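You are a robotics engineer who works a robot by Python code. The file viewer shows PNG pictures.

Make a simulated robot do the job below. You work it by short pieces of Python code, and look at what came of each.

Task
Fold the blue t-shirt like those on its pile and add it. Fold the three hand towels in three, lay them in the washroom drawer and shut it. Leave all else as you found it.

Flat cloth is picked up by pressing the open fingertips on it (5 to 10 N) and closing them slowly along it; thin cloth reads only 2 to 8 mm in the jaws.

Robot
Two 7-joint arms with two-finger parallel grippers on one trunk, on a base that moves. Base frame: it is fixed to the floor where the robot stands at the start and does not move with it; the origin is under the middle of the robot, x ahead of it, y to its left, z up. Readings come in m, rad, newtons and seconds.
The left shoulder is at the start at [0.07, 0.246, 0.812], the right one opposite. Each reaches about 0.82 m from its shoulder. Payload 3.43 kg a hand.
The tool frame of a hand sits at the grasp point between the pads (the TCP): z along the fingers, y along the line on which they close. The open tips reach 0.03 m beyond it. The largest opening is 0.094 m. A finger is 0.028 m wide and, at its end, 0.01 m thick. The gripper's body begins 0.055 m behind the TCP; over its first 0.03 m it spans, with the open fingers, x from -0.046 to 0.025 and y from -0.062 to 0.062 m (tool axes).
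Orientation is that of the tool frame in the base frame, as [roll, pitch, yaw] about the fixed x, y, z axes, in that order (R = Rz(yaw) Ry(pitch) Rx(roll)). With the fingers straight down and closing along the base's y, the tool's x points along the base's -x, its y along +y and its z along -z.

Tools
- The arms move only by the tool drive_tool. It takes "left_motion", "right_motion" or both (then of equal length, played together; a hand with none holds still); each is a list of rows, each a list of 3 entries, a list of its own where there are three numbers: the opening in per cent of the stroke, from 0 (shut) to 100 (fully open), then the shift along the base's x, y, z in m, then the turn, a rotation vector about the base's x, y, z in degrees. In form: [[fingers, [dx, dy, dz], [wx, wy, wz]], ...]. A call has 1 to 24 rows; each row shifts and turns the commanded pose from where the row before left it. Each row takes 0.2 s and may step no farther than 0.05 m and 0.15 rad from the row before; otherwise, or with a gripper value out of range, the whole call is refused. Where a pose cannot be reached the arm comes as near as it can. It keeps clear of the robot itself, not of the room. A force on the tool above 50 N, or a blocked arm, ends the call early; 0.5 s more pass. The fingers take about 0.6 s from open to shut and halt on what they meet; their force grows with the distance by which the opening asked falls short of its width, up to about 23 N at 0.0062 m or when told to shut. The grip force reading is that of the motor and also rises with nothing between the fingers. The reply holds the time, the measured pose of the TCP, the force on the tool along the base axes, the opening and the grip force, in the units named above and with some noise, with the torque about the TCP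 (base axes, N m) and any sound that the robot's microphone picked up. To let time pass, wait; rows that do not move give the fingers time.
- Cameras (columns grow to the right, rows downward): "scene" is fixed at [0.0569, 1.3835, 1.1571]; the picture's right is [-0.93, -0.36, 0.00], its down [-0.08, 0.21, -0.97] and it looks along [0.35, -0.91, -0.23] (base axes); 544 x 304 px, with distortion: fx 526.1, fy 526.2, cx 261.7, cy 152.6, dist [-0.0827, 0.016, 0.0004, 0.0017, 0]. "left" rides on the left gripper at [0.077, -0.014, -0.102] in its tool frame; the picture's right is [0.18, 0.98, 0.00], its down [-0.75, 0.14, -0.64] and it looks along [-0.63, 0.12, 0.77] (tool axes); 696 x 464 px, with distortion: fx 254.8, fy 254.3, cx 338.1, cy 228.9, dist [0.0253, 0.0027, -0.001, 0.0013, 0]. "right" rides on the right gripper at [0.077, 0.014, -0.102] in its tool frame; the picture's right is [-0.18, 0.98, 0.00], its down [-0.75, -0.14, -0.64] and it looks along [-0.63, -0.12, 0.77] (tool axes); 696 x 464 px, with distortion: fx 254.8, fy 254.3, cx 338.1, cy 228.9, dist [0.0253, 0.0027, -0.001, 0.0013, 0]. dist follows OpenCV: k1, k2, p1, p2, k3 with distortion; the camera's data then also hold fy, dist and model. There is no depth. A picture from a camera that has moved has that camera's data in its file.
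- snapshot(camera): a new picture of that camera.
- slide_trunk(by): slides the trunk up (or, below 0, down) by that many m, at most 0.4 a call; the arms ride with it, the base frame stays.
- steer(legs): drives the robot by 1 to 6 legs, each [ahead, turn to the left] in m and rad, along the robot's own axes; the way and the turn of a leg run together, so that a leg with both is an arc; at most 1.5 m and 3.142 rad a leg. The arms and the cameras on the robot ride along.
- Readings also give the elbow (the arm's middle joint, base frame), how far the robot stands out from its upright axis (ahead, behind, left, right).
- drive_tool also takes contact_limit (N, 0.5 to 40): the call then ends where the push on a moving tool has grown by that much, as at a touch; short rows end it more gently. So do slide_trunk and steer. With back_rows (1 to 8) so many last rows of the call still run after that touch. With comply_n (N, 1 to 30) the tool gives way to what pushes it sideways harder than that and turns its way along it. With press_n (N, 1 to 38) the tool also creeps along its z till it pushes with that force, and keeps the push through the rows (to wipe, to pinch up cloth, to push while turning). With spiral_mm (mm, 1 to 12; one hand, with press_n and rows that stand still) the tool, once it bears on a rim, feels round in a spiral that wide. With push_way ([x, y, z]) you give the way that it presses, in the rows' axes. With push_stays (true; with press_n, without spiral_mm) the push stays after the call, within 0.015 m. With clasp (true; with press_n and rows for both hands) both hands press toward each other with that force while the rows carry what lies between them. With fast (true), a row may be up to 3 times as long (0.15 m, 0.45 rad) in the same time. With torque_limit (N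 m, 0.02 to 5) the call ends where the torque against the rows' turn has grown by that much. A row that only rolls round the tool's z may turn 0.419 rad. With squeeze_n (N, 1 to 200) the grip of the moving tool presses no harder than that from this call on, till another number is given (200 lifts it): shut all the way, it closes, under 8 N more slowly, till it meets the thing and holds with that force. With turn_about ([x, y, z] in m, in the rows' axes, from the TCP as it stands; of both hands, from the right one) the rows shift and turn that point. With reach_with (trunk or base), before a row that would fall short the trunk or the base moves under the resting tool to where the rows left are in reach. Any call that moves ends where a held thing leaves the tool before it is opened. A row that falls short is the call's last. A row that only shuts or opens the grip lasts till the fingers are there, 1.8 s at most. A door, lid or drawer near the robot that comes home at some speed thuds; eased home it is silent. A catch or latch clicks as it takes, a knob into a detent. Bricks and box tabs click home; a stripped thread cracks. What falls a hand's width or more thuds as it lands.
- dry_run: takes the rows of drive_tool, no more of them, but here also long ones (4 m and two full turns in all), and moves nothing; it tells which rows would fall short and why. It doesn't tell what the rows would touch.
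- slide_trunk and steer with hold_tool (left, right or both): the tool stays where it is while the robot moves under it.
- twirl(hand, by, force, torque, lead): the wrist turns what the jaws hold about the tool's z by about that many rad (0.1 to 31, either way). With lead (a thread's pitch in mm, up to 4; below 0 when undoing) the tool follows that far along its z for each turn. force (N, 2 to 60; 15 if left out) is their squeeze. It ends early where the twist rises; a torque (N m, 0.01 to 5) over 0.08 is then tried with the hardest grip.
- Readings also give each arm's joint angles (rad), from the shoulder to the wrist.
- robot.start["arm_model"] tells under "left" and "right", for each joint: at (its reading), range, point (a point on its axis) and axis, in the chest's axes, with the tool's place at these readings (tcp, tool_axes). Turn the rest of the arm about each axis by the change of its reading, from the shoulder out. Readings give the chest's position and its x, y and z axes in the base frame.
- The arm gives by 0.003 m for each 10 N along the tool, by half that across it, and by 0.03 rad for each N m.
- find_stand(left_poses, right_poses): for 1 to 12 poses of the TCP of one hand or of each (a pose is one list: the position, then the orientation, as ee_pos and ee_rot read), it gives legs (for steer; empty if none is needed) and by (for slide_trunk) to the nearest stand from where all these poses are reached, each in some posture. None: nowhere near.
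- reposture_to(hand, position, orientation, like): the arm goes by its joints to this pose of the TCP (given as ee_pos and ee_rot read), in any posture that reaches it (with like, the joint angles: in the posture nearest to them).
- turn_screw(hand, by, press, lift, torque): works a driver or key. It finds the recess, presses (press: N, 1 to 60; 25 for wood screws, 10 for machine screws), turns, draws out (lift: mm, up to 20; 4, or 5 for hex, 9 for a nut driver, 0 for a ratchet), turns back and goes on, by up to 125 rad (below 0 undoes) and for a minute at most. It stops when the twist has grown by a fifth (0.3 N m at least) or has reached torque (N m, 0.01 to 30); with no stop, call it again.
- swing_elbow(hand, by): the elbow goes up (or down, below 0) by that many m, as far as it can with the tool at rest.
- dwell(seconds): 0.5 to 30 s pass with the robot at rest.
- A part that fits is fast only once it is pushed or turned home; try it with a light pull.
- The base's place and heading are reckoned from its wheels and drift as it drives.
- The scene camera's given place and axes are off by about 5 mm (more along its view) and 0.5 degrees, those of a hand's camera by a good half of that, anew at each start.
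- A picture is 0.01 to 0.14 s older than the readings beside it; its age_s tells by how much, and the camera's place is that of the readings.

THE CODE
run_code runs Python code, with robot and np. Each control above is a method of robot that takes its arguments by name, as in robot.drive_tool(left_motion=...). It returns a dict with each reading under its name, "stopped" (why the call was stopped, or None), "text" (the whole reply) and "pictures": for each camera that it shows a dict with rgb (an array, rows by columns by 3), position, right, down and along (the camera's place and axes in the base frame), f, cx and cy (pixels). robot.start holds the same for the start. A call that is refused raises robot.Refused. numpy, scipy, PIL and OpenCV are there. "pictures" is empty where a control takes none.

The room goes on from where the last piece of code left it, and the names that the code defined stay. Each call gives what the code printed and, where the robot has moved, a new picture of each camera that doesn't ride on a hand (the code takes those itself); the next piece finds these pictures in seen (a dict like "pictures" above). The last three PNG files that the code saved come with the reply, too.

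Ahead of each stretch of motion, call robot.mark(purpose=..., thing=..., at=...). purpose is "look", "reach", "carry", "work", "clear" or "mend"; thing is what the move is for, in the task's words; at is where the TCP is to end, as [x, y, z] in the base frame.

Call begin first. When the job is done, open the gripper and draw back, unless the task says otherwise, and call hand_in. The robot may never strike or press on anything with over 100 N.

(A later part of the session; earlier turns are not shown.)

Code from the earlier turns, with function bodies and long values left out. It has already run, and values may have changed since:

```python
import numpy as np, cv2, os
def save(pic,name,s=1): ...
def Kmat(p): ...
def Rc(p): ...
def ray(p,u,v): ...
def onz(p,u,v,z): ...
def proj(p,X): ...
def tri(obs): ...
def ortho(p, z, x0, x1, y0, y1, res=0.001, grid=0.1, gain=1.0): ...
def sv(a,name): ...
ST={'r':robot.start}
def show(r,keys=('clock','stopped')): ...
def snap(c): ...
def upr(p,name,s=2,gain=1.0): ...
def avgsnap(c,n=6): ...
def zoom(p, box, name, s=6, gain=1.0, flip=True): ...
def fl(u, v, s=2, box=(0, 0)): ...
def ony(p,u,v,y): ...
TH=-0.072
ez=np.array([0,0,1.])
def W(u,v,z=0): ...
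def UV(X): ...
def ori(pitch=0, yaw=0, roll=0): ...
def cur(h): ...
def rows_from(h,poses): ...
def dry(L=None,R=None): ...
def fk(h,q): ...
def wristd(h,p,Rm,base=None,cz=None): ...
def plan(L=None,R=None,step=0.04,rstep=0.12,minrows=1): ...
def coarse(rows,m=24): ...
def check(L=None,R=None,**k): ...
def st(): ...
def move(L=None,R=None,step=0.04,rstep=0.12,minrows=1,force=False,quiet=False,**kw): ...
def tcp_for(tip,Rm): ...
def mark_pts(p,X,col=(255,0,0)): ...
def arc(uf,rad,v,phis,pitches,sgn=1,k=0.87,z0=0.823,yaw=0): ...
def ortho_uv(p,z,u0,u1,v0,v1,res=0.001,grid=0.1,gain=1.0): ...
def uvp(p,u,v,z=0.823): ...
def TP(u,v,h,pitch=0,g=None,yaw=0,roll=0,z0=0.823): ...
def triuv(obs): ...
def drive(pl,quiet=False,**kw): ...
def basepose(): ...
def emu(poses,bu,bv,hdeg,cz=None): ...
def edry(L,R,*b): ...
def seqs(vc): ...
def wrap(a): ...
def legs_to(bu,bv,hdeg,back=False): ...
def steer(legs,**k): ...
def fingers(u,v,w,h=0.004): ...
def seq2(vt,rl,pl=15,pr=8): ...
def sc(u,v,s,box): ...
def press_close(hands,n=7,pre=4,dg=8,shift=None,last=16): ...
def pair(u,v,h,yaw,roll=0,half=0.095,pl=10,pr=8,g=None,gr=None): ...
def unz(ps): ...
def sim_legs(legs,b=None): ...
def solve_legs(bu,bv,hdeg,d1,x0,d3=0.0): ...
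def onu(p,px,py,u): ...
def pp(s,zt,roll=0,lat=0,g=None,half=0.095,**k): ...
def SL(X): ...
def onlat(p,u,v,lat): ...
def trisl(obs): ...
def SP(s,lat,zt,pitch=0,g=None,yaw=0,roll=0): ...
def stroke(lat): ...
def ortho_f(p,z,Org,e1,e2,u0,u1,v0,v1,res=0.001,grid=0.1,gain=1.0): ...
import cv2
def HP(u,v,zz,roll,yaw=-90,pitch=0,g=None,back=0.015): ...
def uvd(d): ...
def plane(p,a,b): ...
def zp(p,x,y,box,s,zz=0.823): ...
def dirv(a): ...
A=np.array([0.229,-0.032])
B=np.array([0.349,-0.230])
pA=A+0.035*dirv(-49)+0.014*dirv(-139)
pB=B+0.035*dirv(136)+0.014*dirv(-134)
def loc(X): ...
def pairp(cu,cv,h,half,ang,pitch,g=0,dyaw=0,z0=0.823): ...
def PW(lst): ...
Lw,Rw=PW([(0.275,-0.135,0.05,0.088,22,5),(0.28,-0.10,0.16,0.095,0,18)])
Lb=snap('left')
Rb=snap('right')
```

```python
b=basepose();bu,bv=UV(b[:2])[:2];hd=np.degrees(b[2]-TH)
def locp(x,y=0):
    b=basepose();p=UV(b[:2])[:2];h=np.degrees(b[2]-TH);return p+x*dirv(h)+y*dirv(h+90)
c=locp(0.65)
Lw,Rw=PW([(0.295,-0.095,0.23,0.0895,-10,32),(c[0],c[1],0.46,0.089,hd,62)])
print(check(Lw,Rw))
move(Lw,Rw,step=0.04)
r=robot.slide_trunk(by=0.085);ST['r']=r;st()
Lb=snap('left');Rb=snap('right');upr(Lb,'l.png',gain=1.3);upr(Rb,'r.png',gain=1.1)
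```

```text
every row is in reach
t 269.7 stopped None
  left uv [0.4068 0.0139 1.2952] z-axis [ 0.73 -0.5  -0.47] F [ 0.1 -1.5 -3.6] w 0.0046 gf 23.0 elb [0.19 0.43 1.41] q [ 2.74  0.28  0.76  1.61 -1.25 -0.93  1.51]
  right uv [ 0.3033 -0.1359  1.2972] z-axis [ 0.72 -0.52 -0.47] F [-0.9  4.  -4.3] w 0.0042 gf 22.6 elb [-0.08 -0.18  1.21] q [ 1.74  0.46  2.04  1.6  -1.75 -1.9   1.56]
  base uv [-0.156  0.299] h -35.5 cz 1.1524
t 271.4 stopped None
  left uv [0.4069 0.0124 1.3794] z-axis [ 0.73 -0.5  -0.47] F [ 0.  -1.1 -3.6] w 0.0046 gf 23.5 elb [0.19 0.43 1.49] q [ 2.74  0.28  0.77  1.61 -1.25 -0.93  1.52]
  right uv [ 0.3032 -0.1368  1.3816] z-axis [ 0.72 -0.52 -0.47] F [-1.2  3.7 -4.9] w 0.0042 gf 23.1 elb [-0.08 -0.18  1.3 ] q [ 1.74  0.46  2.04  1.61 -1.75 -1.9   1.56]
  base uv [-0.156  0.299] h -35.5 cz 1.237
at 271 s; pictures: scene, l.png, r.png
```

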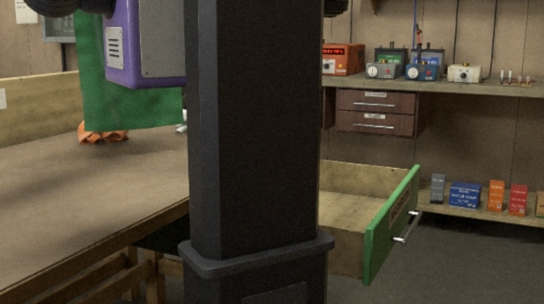

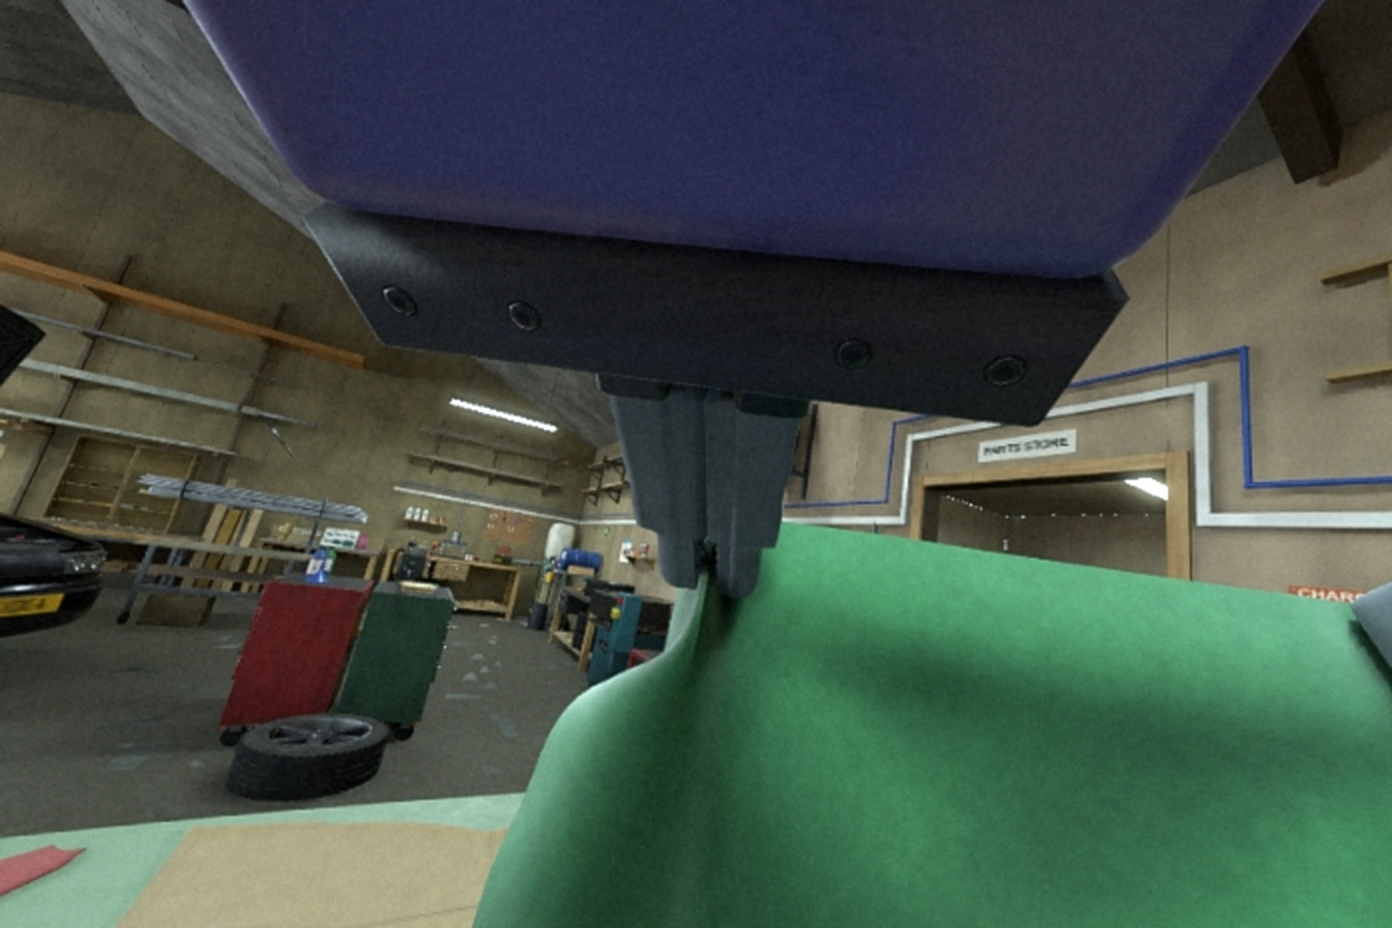

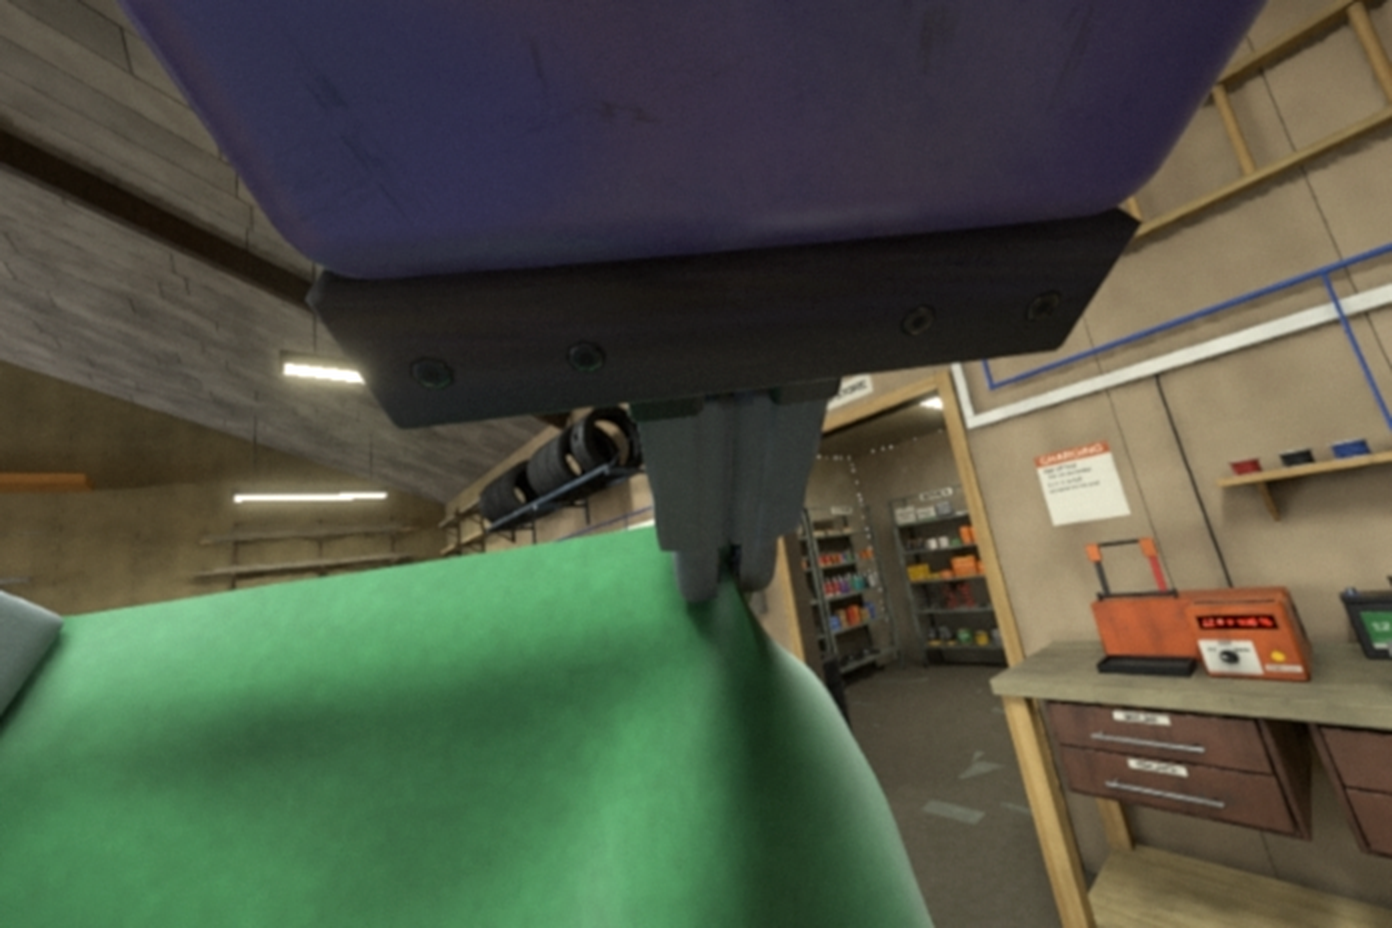

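```python
S=avgsnap('scene',4);zoom(S,(50,0,210,150),'s0.png',s=6,gain=1.3,flip=False);S0=S
def tips():
    return [cur(h)[0]+0.03*cur(h)[1][:,2] for h in ('left','right')]
def onplane(p,x,y,P0,nrm):
    o=np.array(p['position']);d=onz(p,x,y,o[2]-1 if True else 0)-o
    d=ray(p,x,y); d=d[1] if isinstance(d,tuple) else d
    return o+d*((P0-o)@nrm)/(d@nrm)
tl,tr=tips();nrm=np.cross(tl-tr,ez);nrm/=np.linalg.norm(nrm)
print(UV(tl),UV(tr))
for pt in [(84,132),(183,125)]: print(UV(onplane(S,*pt,tl,nrm)).round(3))
steer([[0,float(TH-basepose()[2])]])
S=avgsnap('scene',4);sv(cv2.resize(S['rgb'],None,fx=2.5,fy=2.5,interpolation=cv2.INTER_CUBIC),'s.png')
```

```text
[ 0.42868157 -0.0026516   1.36531319] [ 0.32466438 -0.15230656  1.36751481]
[0.444 0.019 0.886]
[ 0.279 -0.218  0.879]
t 276.3 stopped None
  left uv [0.4698 0.3881 1.3801] z-axis [ 0.88  0.01 -0.47] F [ 0.1 -1.  -4.4] w 0.0042 gf 23.3 elb [0.05 0.61 1.49] q [ 2.74  0.28  0.77  1.61 -1.25 -0.93  1.51]
  right uv [0.472  0.2064 1.3819] z-axis [ 0.88 -0.01 -0.47] F [-2.7  2.8 -3.9] w 0.0042 gf 22.9 elb [ 0.18 -0.05  1.3 ] q [ 1.74  0.46  2.04  1.6  -1.75 -1.9   1.56]
  base uv [-0.154  0.298] h -0.2 cz 1.237
at 276 s; pictures: scene, s0.png, s.png
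```

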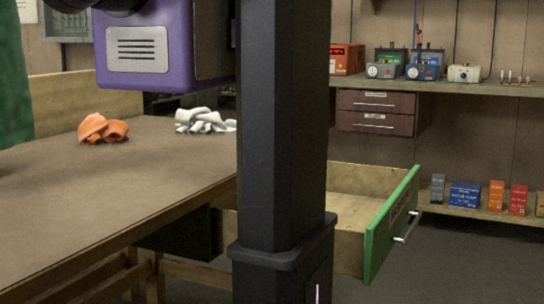

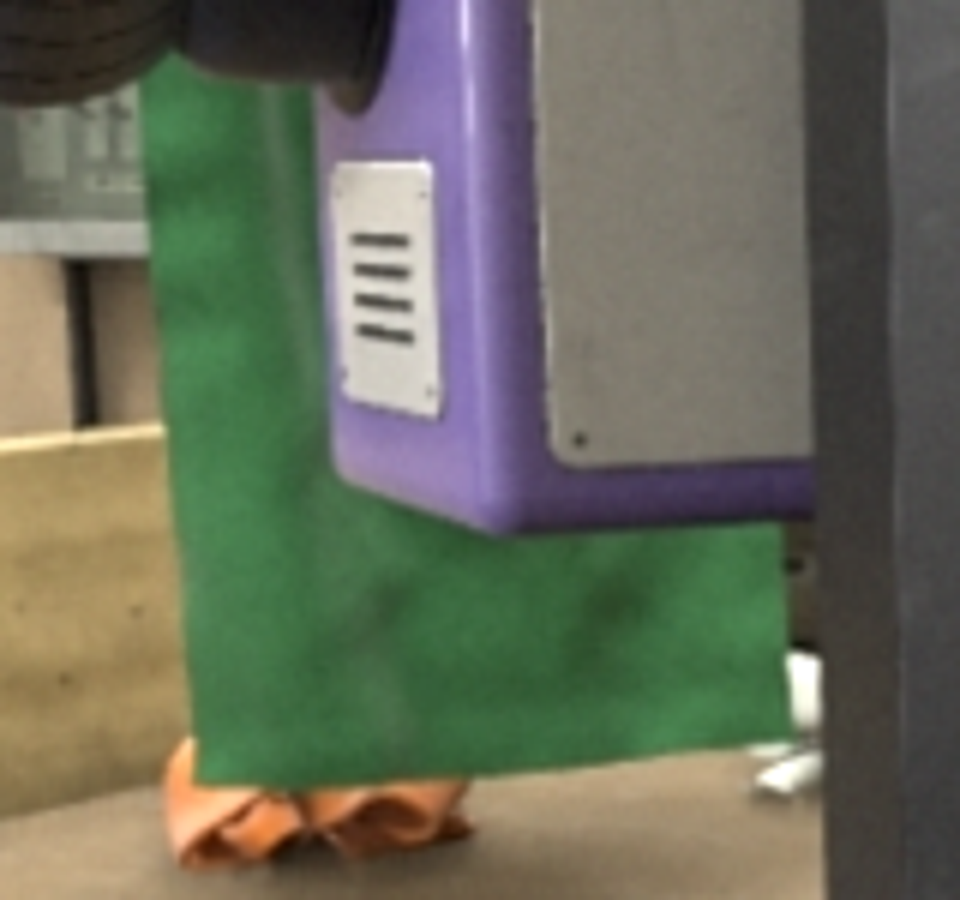

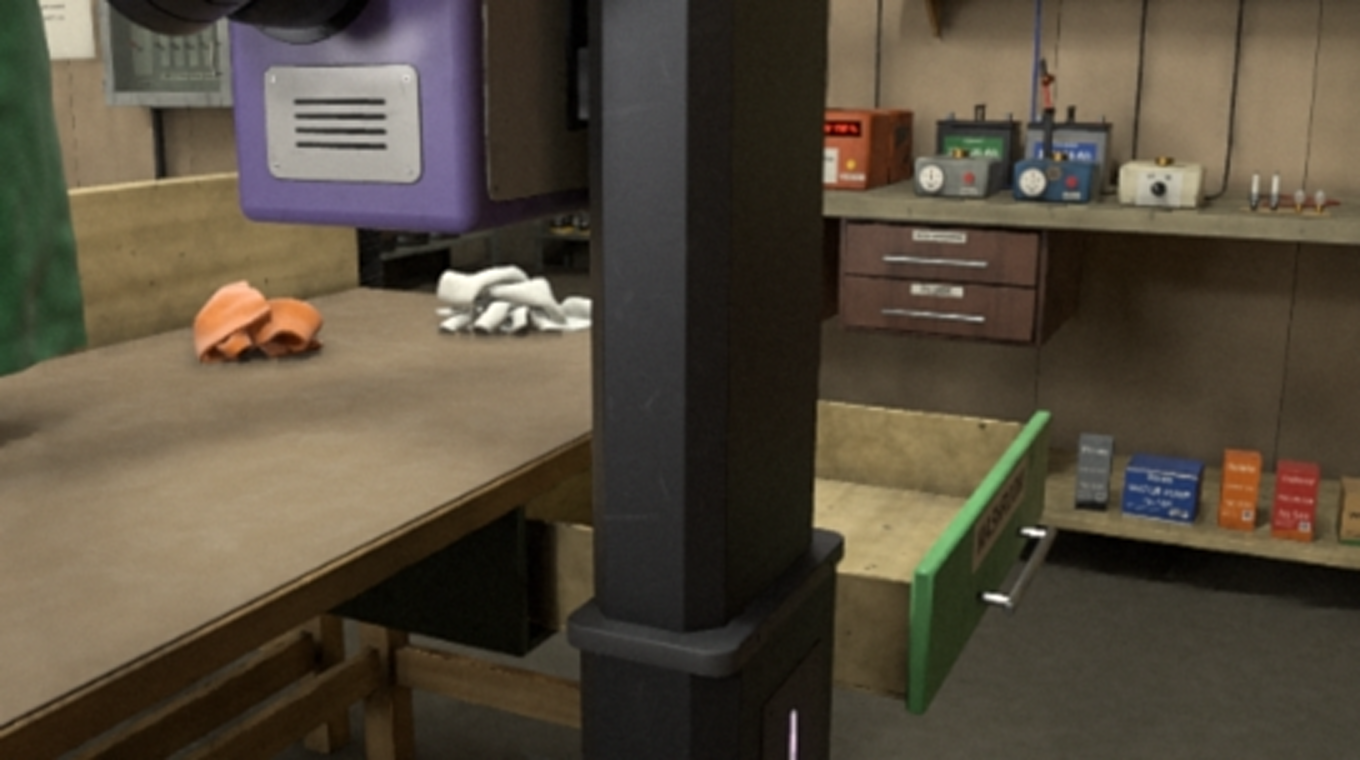

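```python
vc=0.298;hf=0.088
wp=[(0.62,vc,0.515,hf,0,66),(0.585,vc,0.465,hf,0,62),(0.42,vc,0.35,hf,0,45),(0.225,vc,0.245,hf,0,15),(0.20,vc,0.195,hf,0,10),(0.215,vc,0.145,hf,0,8),(0.33,vc,0.03,hf,0,5)]
Lw,Rw=PW(wp);print(check(Lw,Rw))
print(dry([TP(0.53,vc+0.11,0,15,45)],[TP(0.53,vc-0.11,0,15,45)]))
print(dry([TP(0.53,vc+0.11,0,8,45)],[TP(0.53,vc-0.11,0,8,45)]))
for p_ in (25,35,45): print(p_,dry([TP(0.3,vc+0.09,0.12,p_,45),TP(0.2,vc+0.09,0.02,p_,45),TP(0.16,vc+0.09,0.02,p_,45)],[TP(0.3,vc-0.09,0.12,p_,45),TP(0.2,vc-0.09,0.02,p_,45),TP(0.16,vc-0.09,0.02,p_,45)])[:300])
```

```text
every row is in reach
every row is in reach
left hand would fall short: row 1 (row 1: the arm is stretched; short by 0.003 m and 0.0 rad; the last pose is in reach with the trunk moved by -0.05 m; with reach_with the robot looks for a place from which the rows are in reach)
25 every row is in reach
35 every row is in reach
45 every row is in reach
at 279 s; pictures: scene
```

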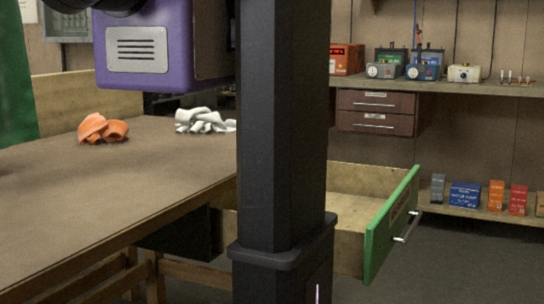

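```python
robot.mark(purpose='work',thing='green hand towel',at=[float(x) for x in W(0.33,vc+0.088,0.87)])
Lw,Rw=PW(wp[:5]);move(Lw,Rw,step=[0.03,0.03,0.035,0.03,0.025])
Lb=snap('left');Rb=snap('right');upr(Lb,'l.png',gain=1.2);upr(Rb,'r.png',gain=1.0)
S=avgsnap('scene',3);zoom(S,(0,40,250,280),'s.png',s=4,gain=1.3,flip=False)
```

```text
t 285.4 stopped None
  left uv [0.1957 0.3879 1.0475] z-axis [ 0.18  0.   -0.98] F [ 0.4 -0.7 -1. ] w 0.0042 gf 22.6 elb [0.08 0.62 1.46] q [ 2.59  0.32  0.73  2.37 -0.96 -0.85  1.74]
  right uv [0.1939 0.2108 1.0478] z-axis [ 0.18 -0.   -0.98] F [ 0.5  0.5 -0.4] w 0.0042 gf 22.9 elb [ 0.15 -0.12  1.21] q [ 1.42  0.76  1.69  2.38 -1.12 -2.05  2.29]
  base uv [-0.154  0.298] h -0.2 cz 1.2369
at 285 s; pictures: scene, l.png, r.png, s.png
```

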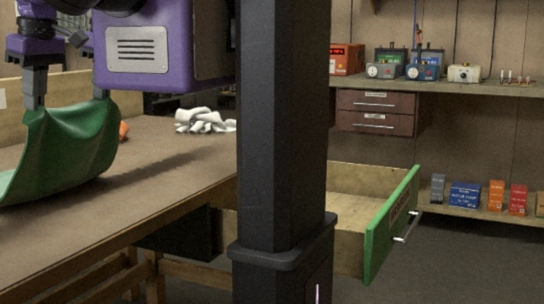

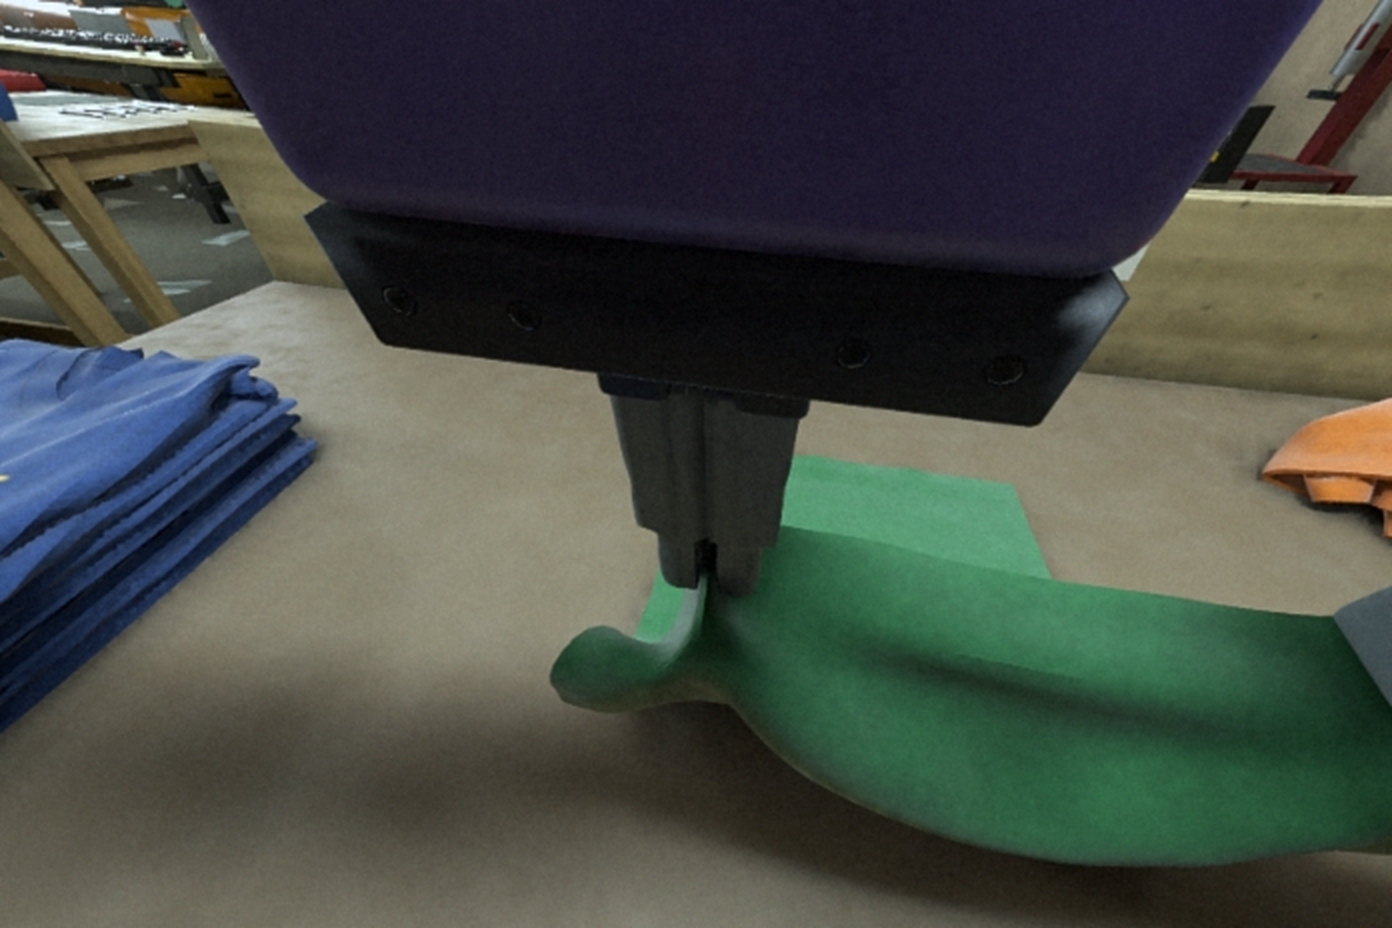

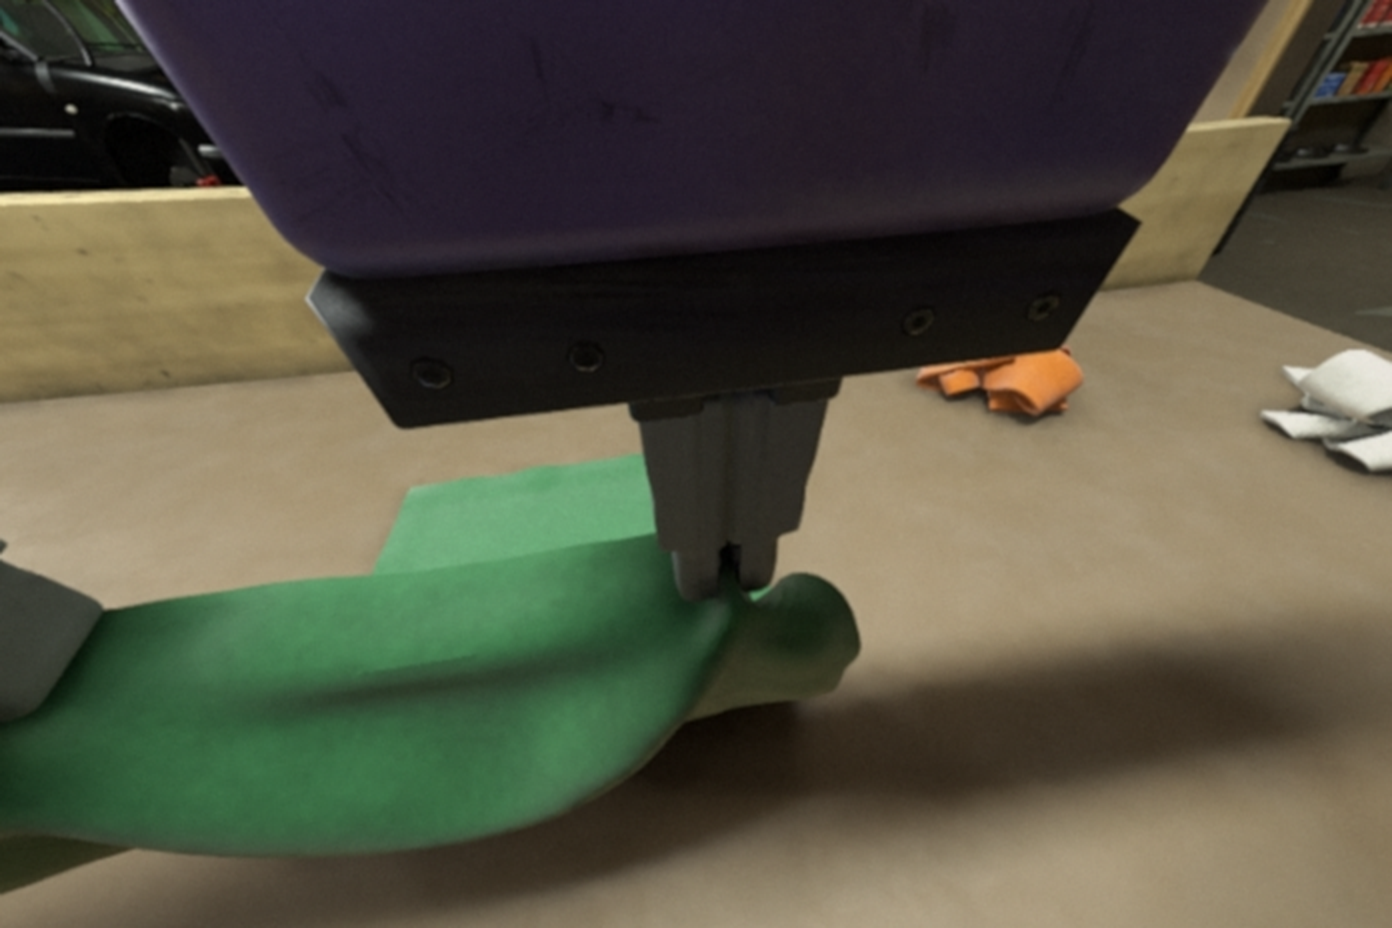

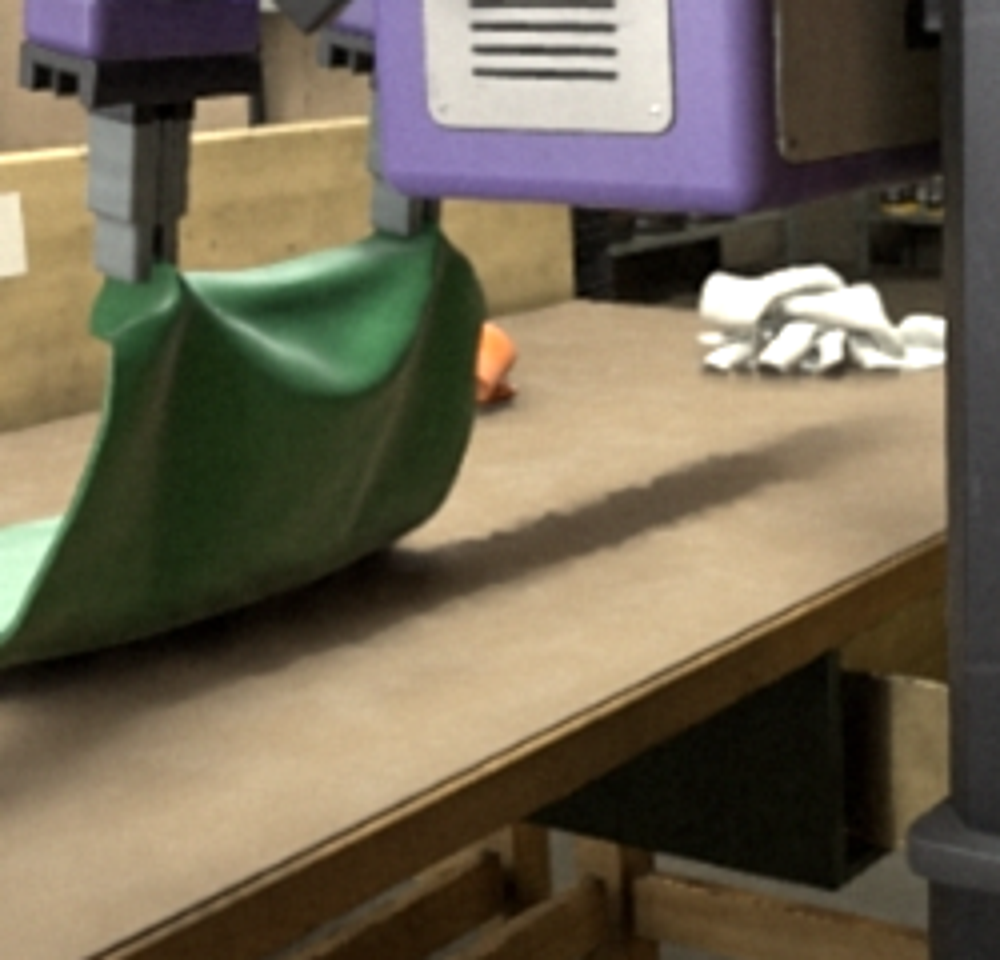

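```python
print(uvp(Lb,1014,485,0.822),uvp(Lb,795,455,0.822),uvp(Lb,1050,578,0.822),uvp(Lb,660,575,0.822))
print(uvp(Rb,409,488,0.822),uvp(Rb,643,455,0.822),uvp(Rb,375,572,0.822))
```

```text
[0.504 0.151] [0.505 0.355] [0.394 0.153] [0.335 0.448]
[0.498 0.448] [0.5   0.233] [0.399 0.447]
at 285 s; pictures: none, as the robot has not moved
```

```python
vc=0.2995
Lw,Rw=PW([(0.188,vc,0.135,0.0895,0,6),(0.23,vc,0.092,0.0895,0,0),(0.285,vc,0.04,0.0895,0,-3),(0.303,vc,0.013,0.0895,0,-3)])
move(Lw,Rw,step=0.022)
Lb=snap('left');Rb=snap('right');upr(Lb,'l.png',gain=1.2);upr(Rb,'r.png',gain=1.0)
S=avgsnap('scene',3);zoom(S,(0,100,200,260),'s.png',s=6,gain=1.3,flip=False)
```

```text
t 288.9 stopped None
  left uv [0.3043 0.3888 0.8661] z-axis [-0.05  0.   -1.  ] F [ 0.4 -0.1  0. ] w 0.0042 gf 23.4 elb [0.2  0.59 1.3 ] q [ 1.87  0.2   0.65  1.67 -0.93 -0.87  1.34]
  right uv [0.3055 0.2113 0.866 ] z-axis [-0.05 -0.   -1.  ] F [ 0.8 -0.4  0.2] w 0.0042 gf 22.9 elb [ 0.14 -0.07  1.11] q [ 1.04  0.55  1.69  1.66 -1.44 -1.78  1.66]
  base uv [-0.154  0.298] h -0.2 cz 1.2377
at 289 s; pictures: scene, l.png, r.png, s.png
```

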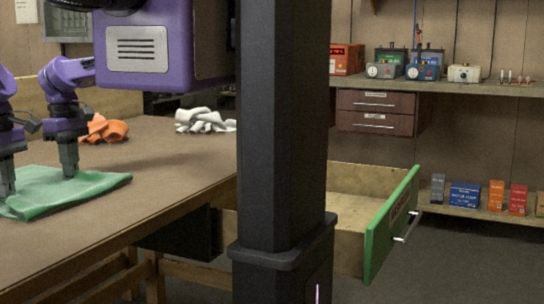

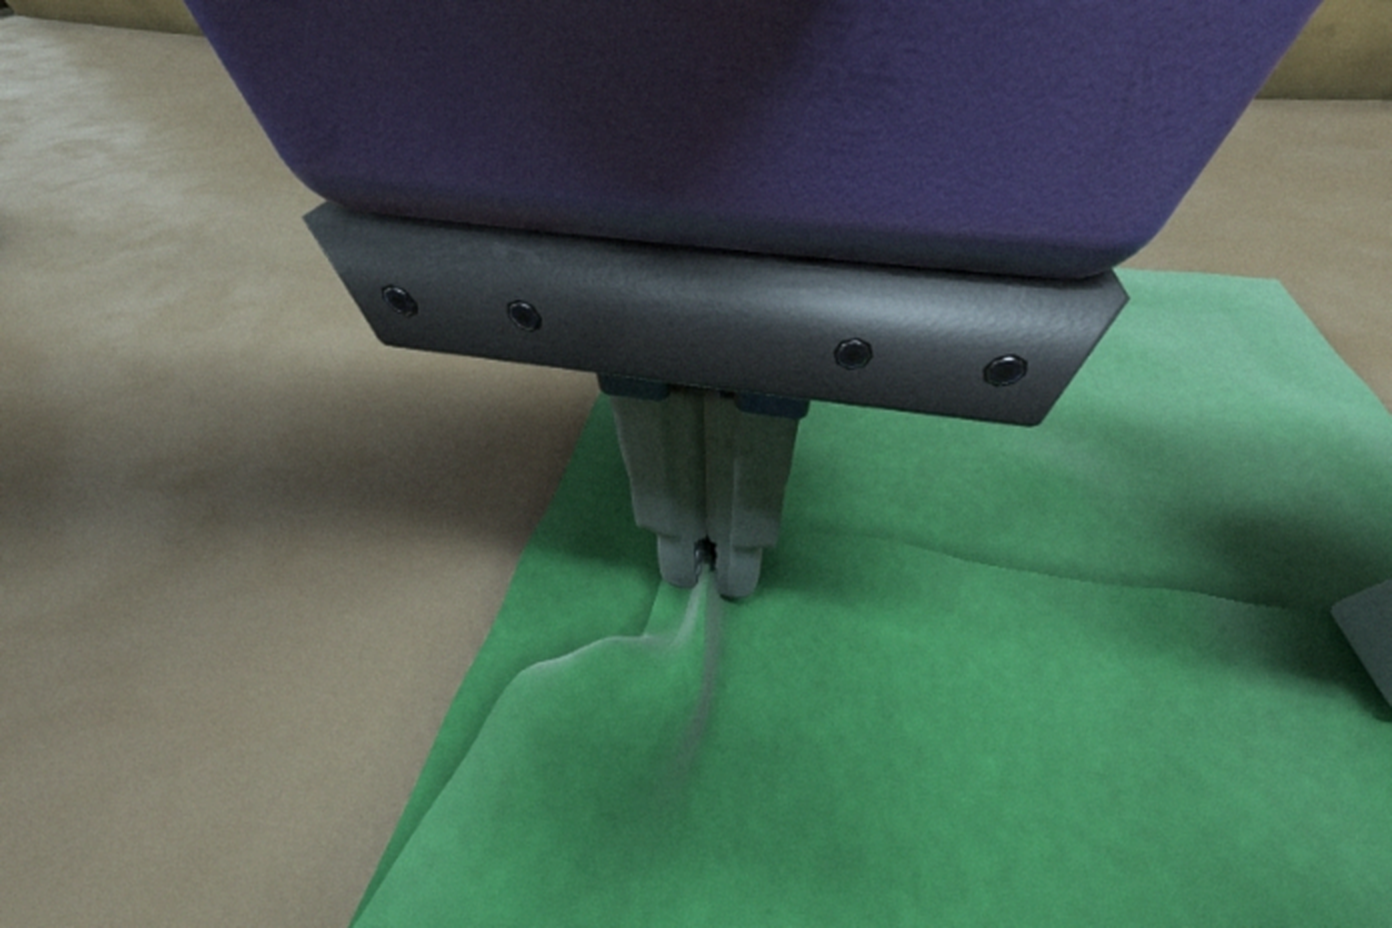

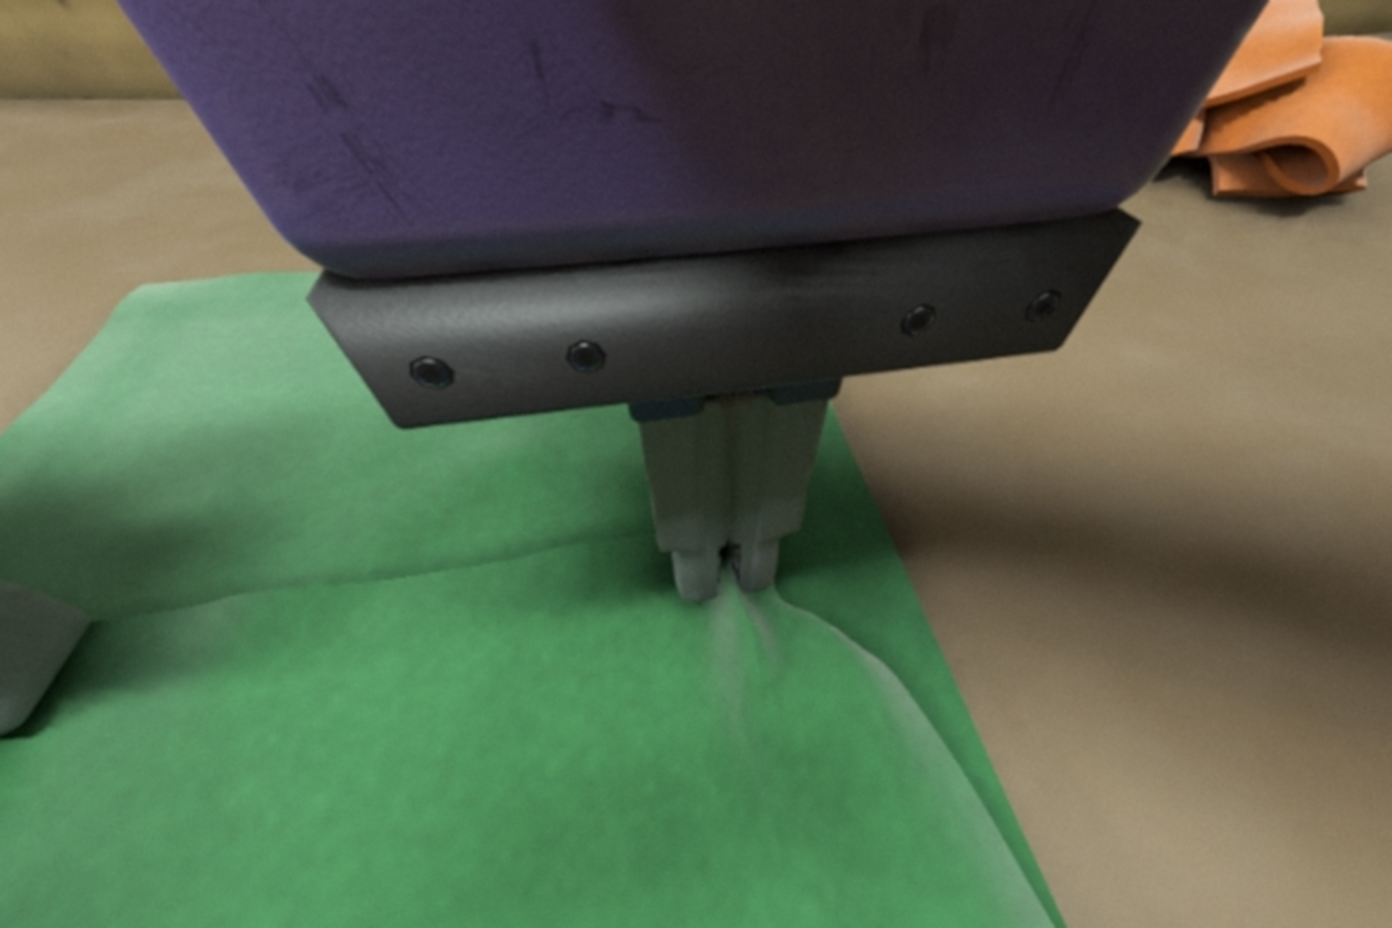

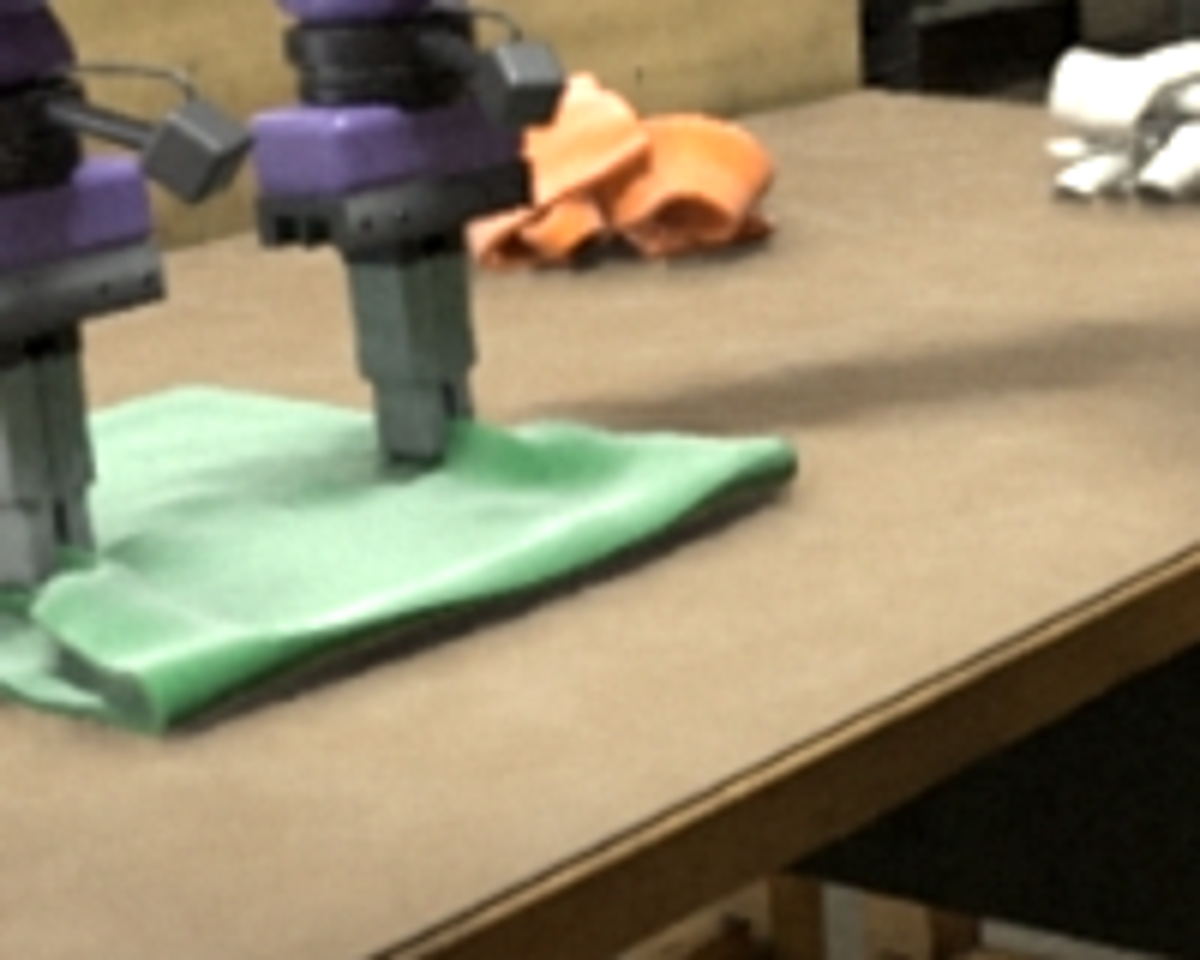

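```python
print('fold',UV(onz(S,*sc(165,705,6,(0,100)),0.829)).round(3),UV(onz(S,*sc(797,458,6,(0,100)),0.829)).round(3),'far R',UV(onz(S,*sc(190,388,6,(0,100)),0.823)).round(3))
print('far',uvp(Lb,1279,280,0.823),uvp(Rb,132,289,0.823),'flap edge',uvp(Lb,1000,566,0.827),uvp(Rb,380,579,0.827),'sides',uvp(Lb,500,610),uvp(Rb,920,600))
robot.mark(purpose='clear',thing='green hand towel',at=[float(x) for x in W(0.38,vc+0.11,0.95)])
Lw,Rw=PW([(0.303,vc,0.008,0.095,0,-3,16),(0.303,vc,0.008,0.110,0,-3,45),(0.315,vc,0.035,0.113,0,0,45),(0.38,vc,0.10,0.114,0,6,45)])
move(Lw,Rw,step=[0.005,0.006,0.02,0.035])
Lb=snap('left');Rb=snap('right');upr(Lb,'l.png',gain=1.2);upr(Rb,'r.png',gain=1.0)
S=avgsnap('scene',3);zoom(S,(0,100,200,260),'s.png',s=6,gain=1.3,flip=False)
```

```text
fold [0.17  0.455 0.829] [0.173 0.151 0.829] far R [0.496 0.162 0.823]
far [0.501 0.152] [0.493 0.448] flap edge [0.317 0.302] [0.317 0.31 ] sides [0.277 0.45 ] [0.282 0.152]
t 291.7 stopped None
  left uv [0.3771 0.414  0.9528] z-axis [ 0.1  -0.   -0.99] F [ 0.4 -0.4 -1.1] w 0.0422 gf 0.2 elb [0.18 0.61 1.35] q [ 2.04  0.3   0.67  1.64 -0.9  -0.95  1.26]
  right uv [0.377  0.1852 0.9527] z-axis [ 0.1  -0.   -0.99] F [ 0.   0.4 -0.1] w 0.0422 gf 0.1 elb [ 0.16 -0.08  1.15] q [ 1.2   0.6   1.76  1.64 -1.38 -1.84  1.6 ]
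  base uv [-0.154  0.298] h -0.2 cz 1.2377
at 292 s; pictures: scene, l.png, r.png, s.png
```

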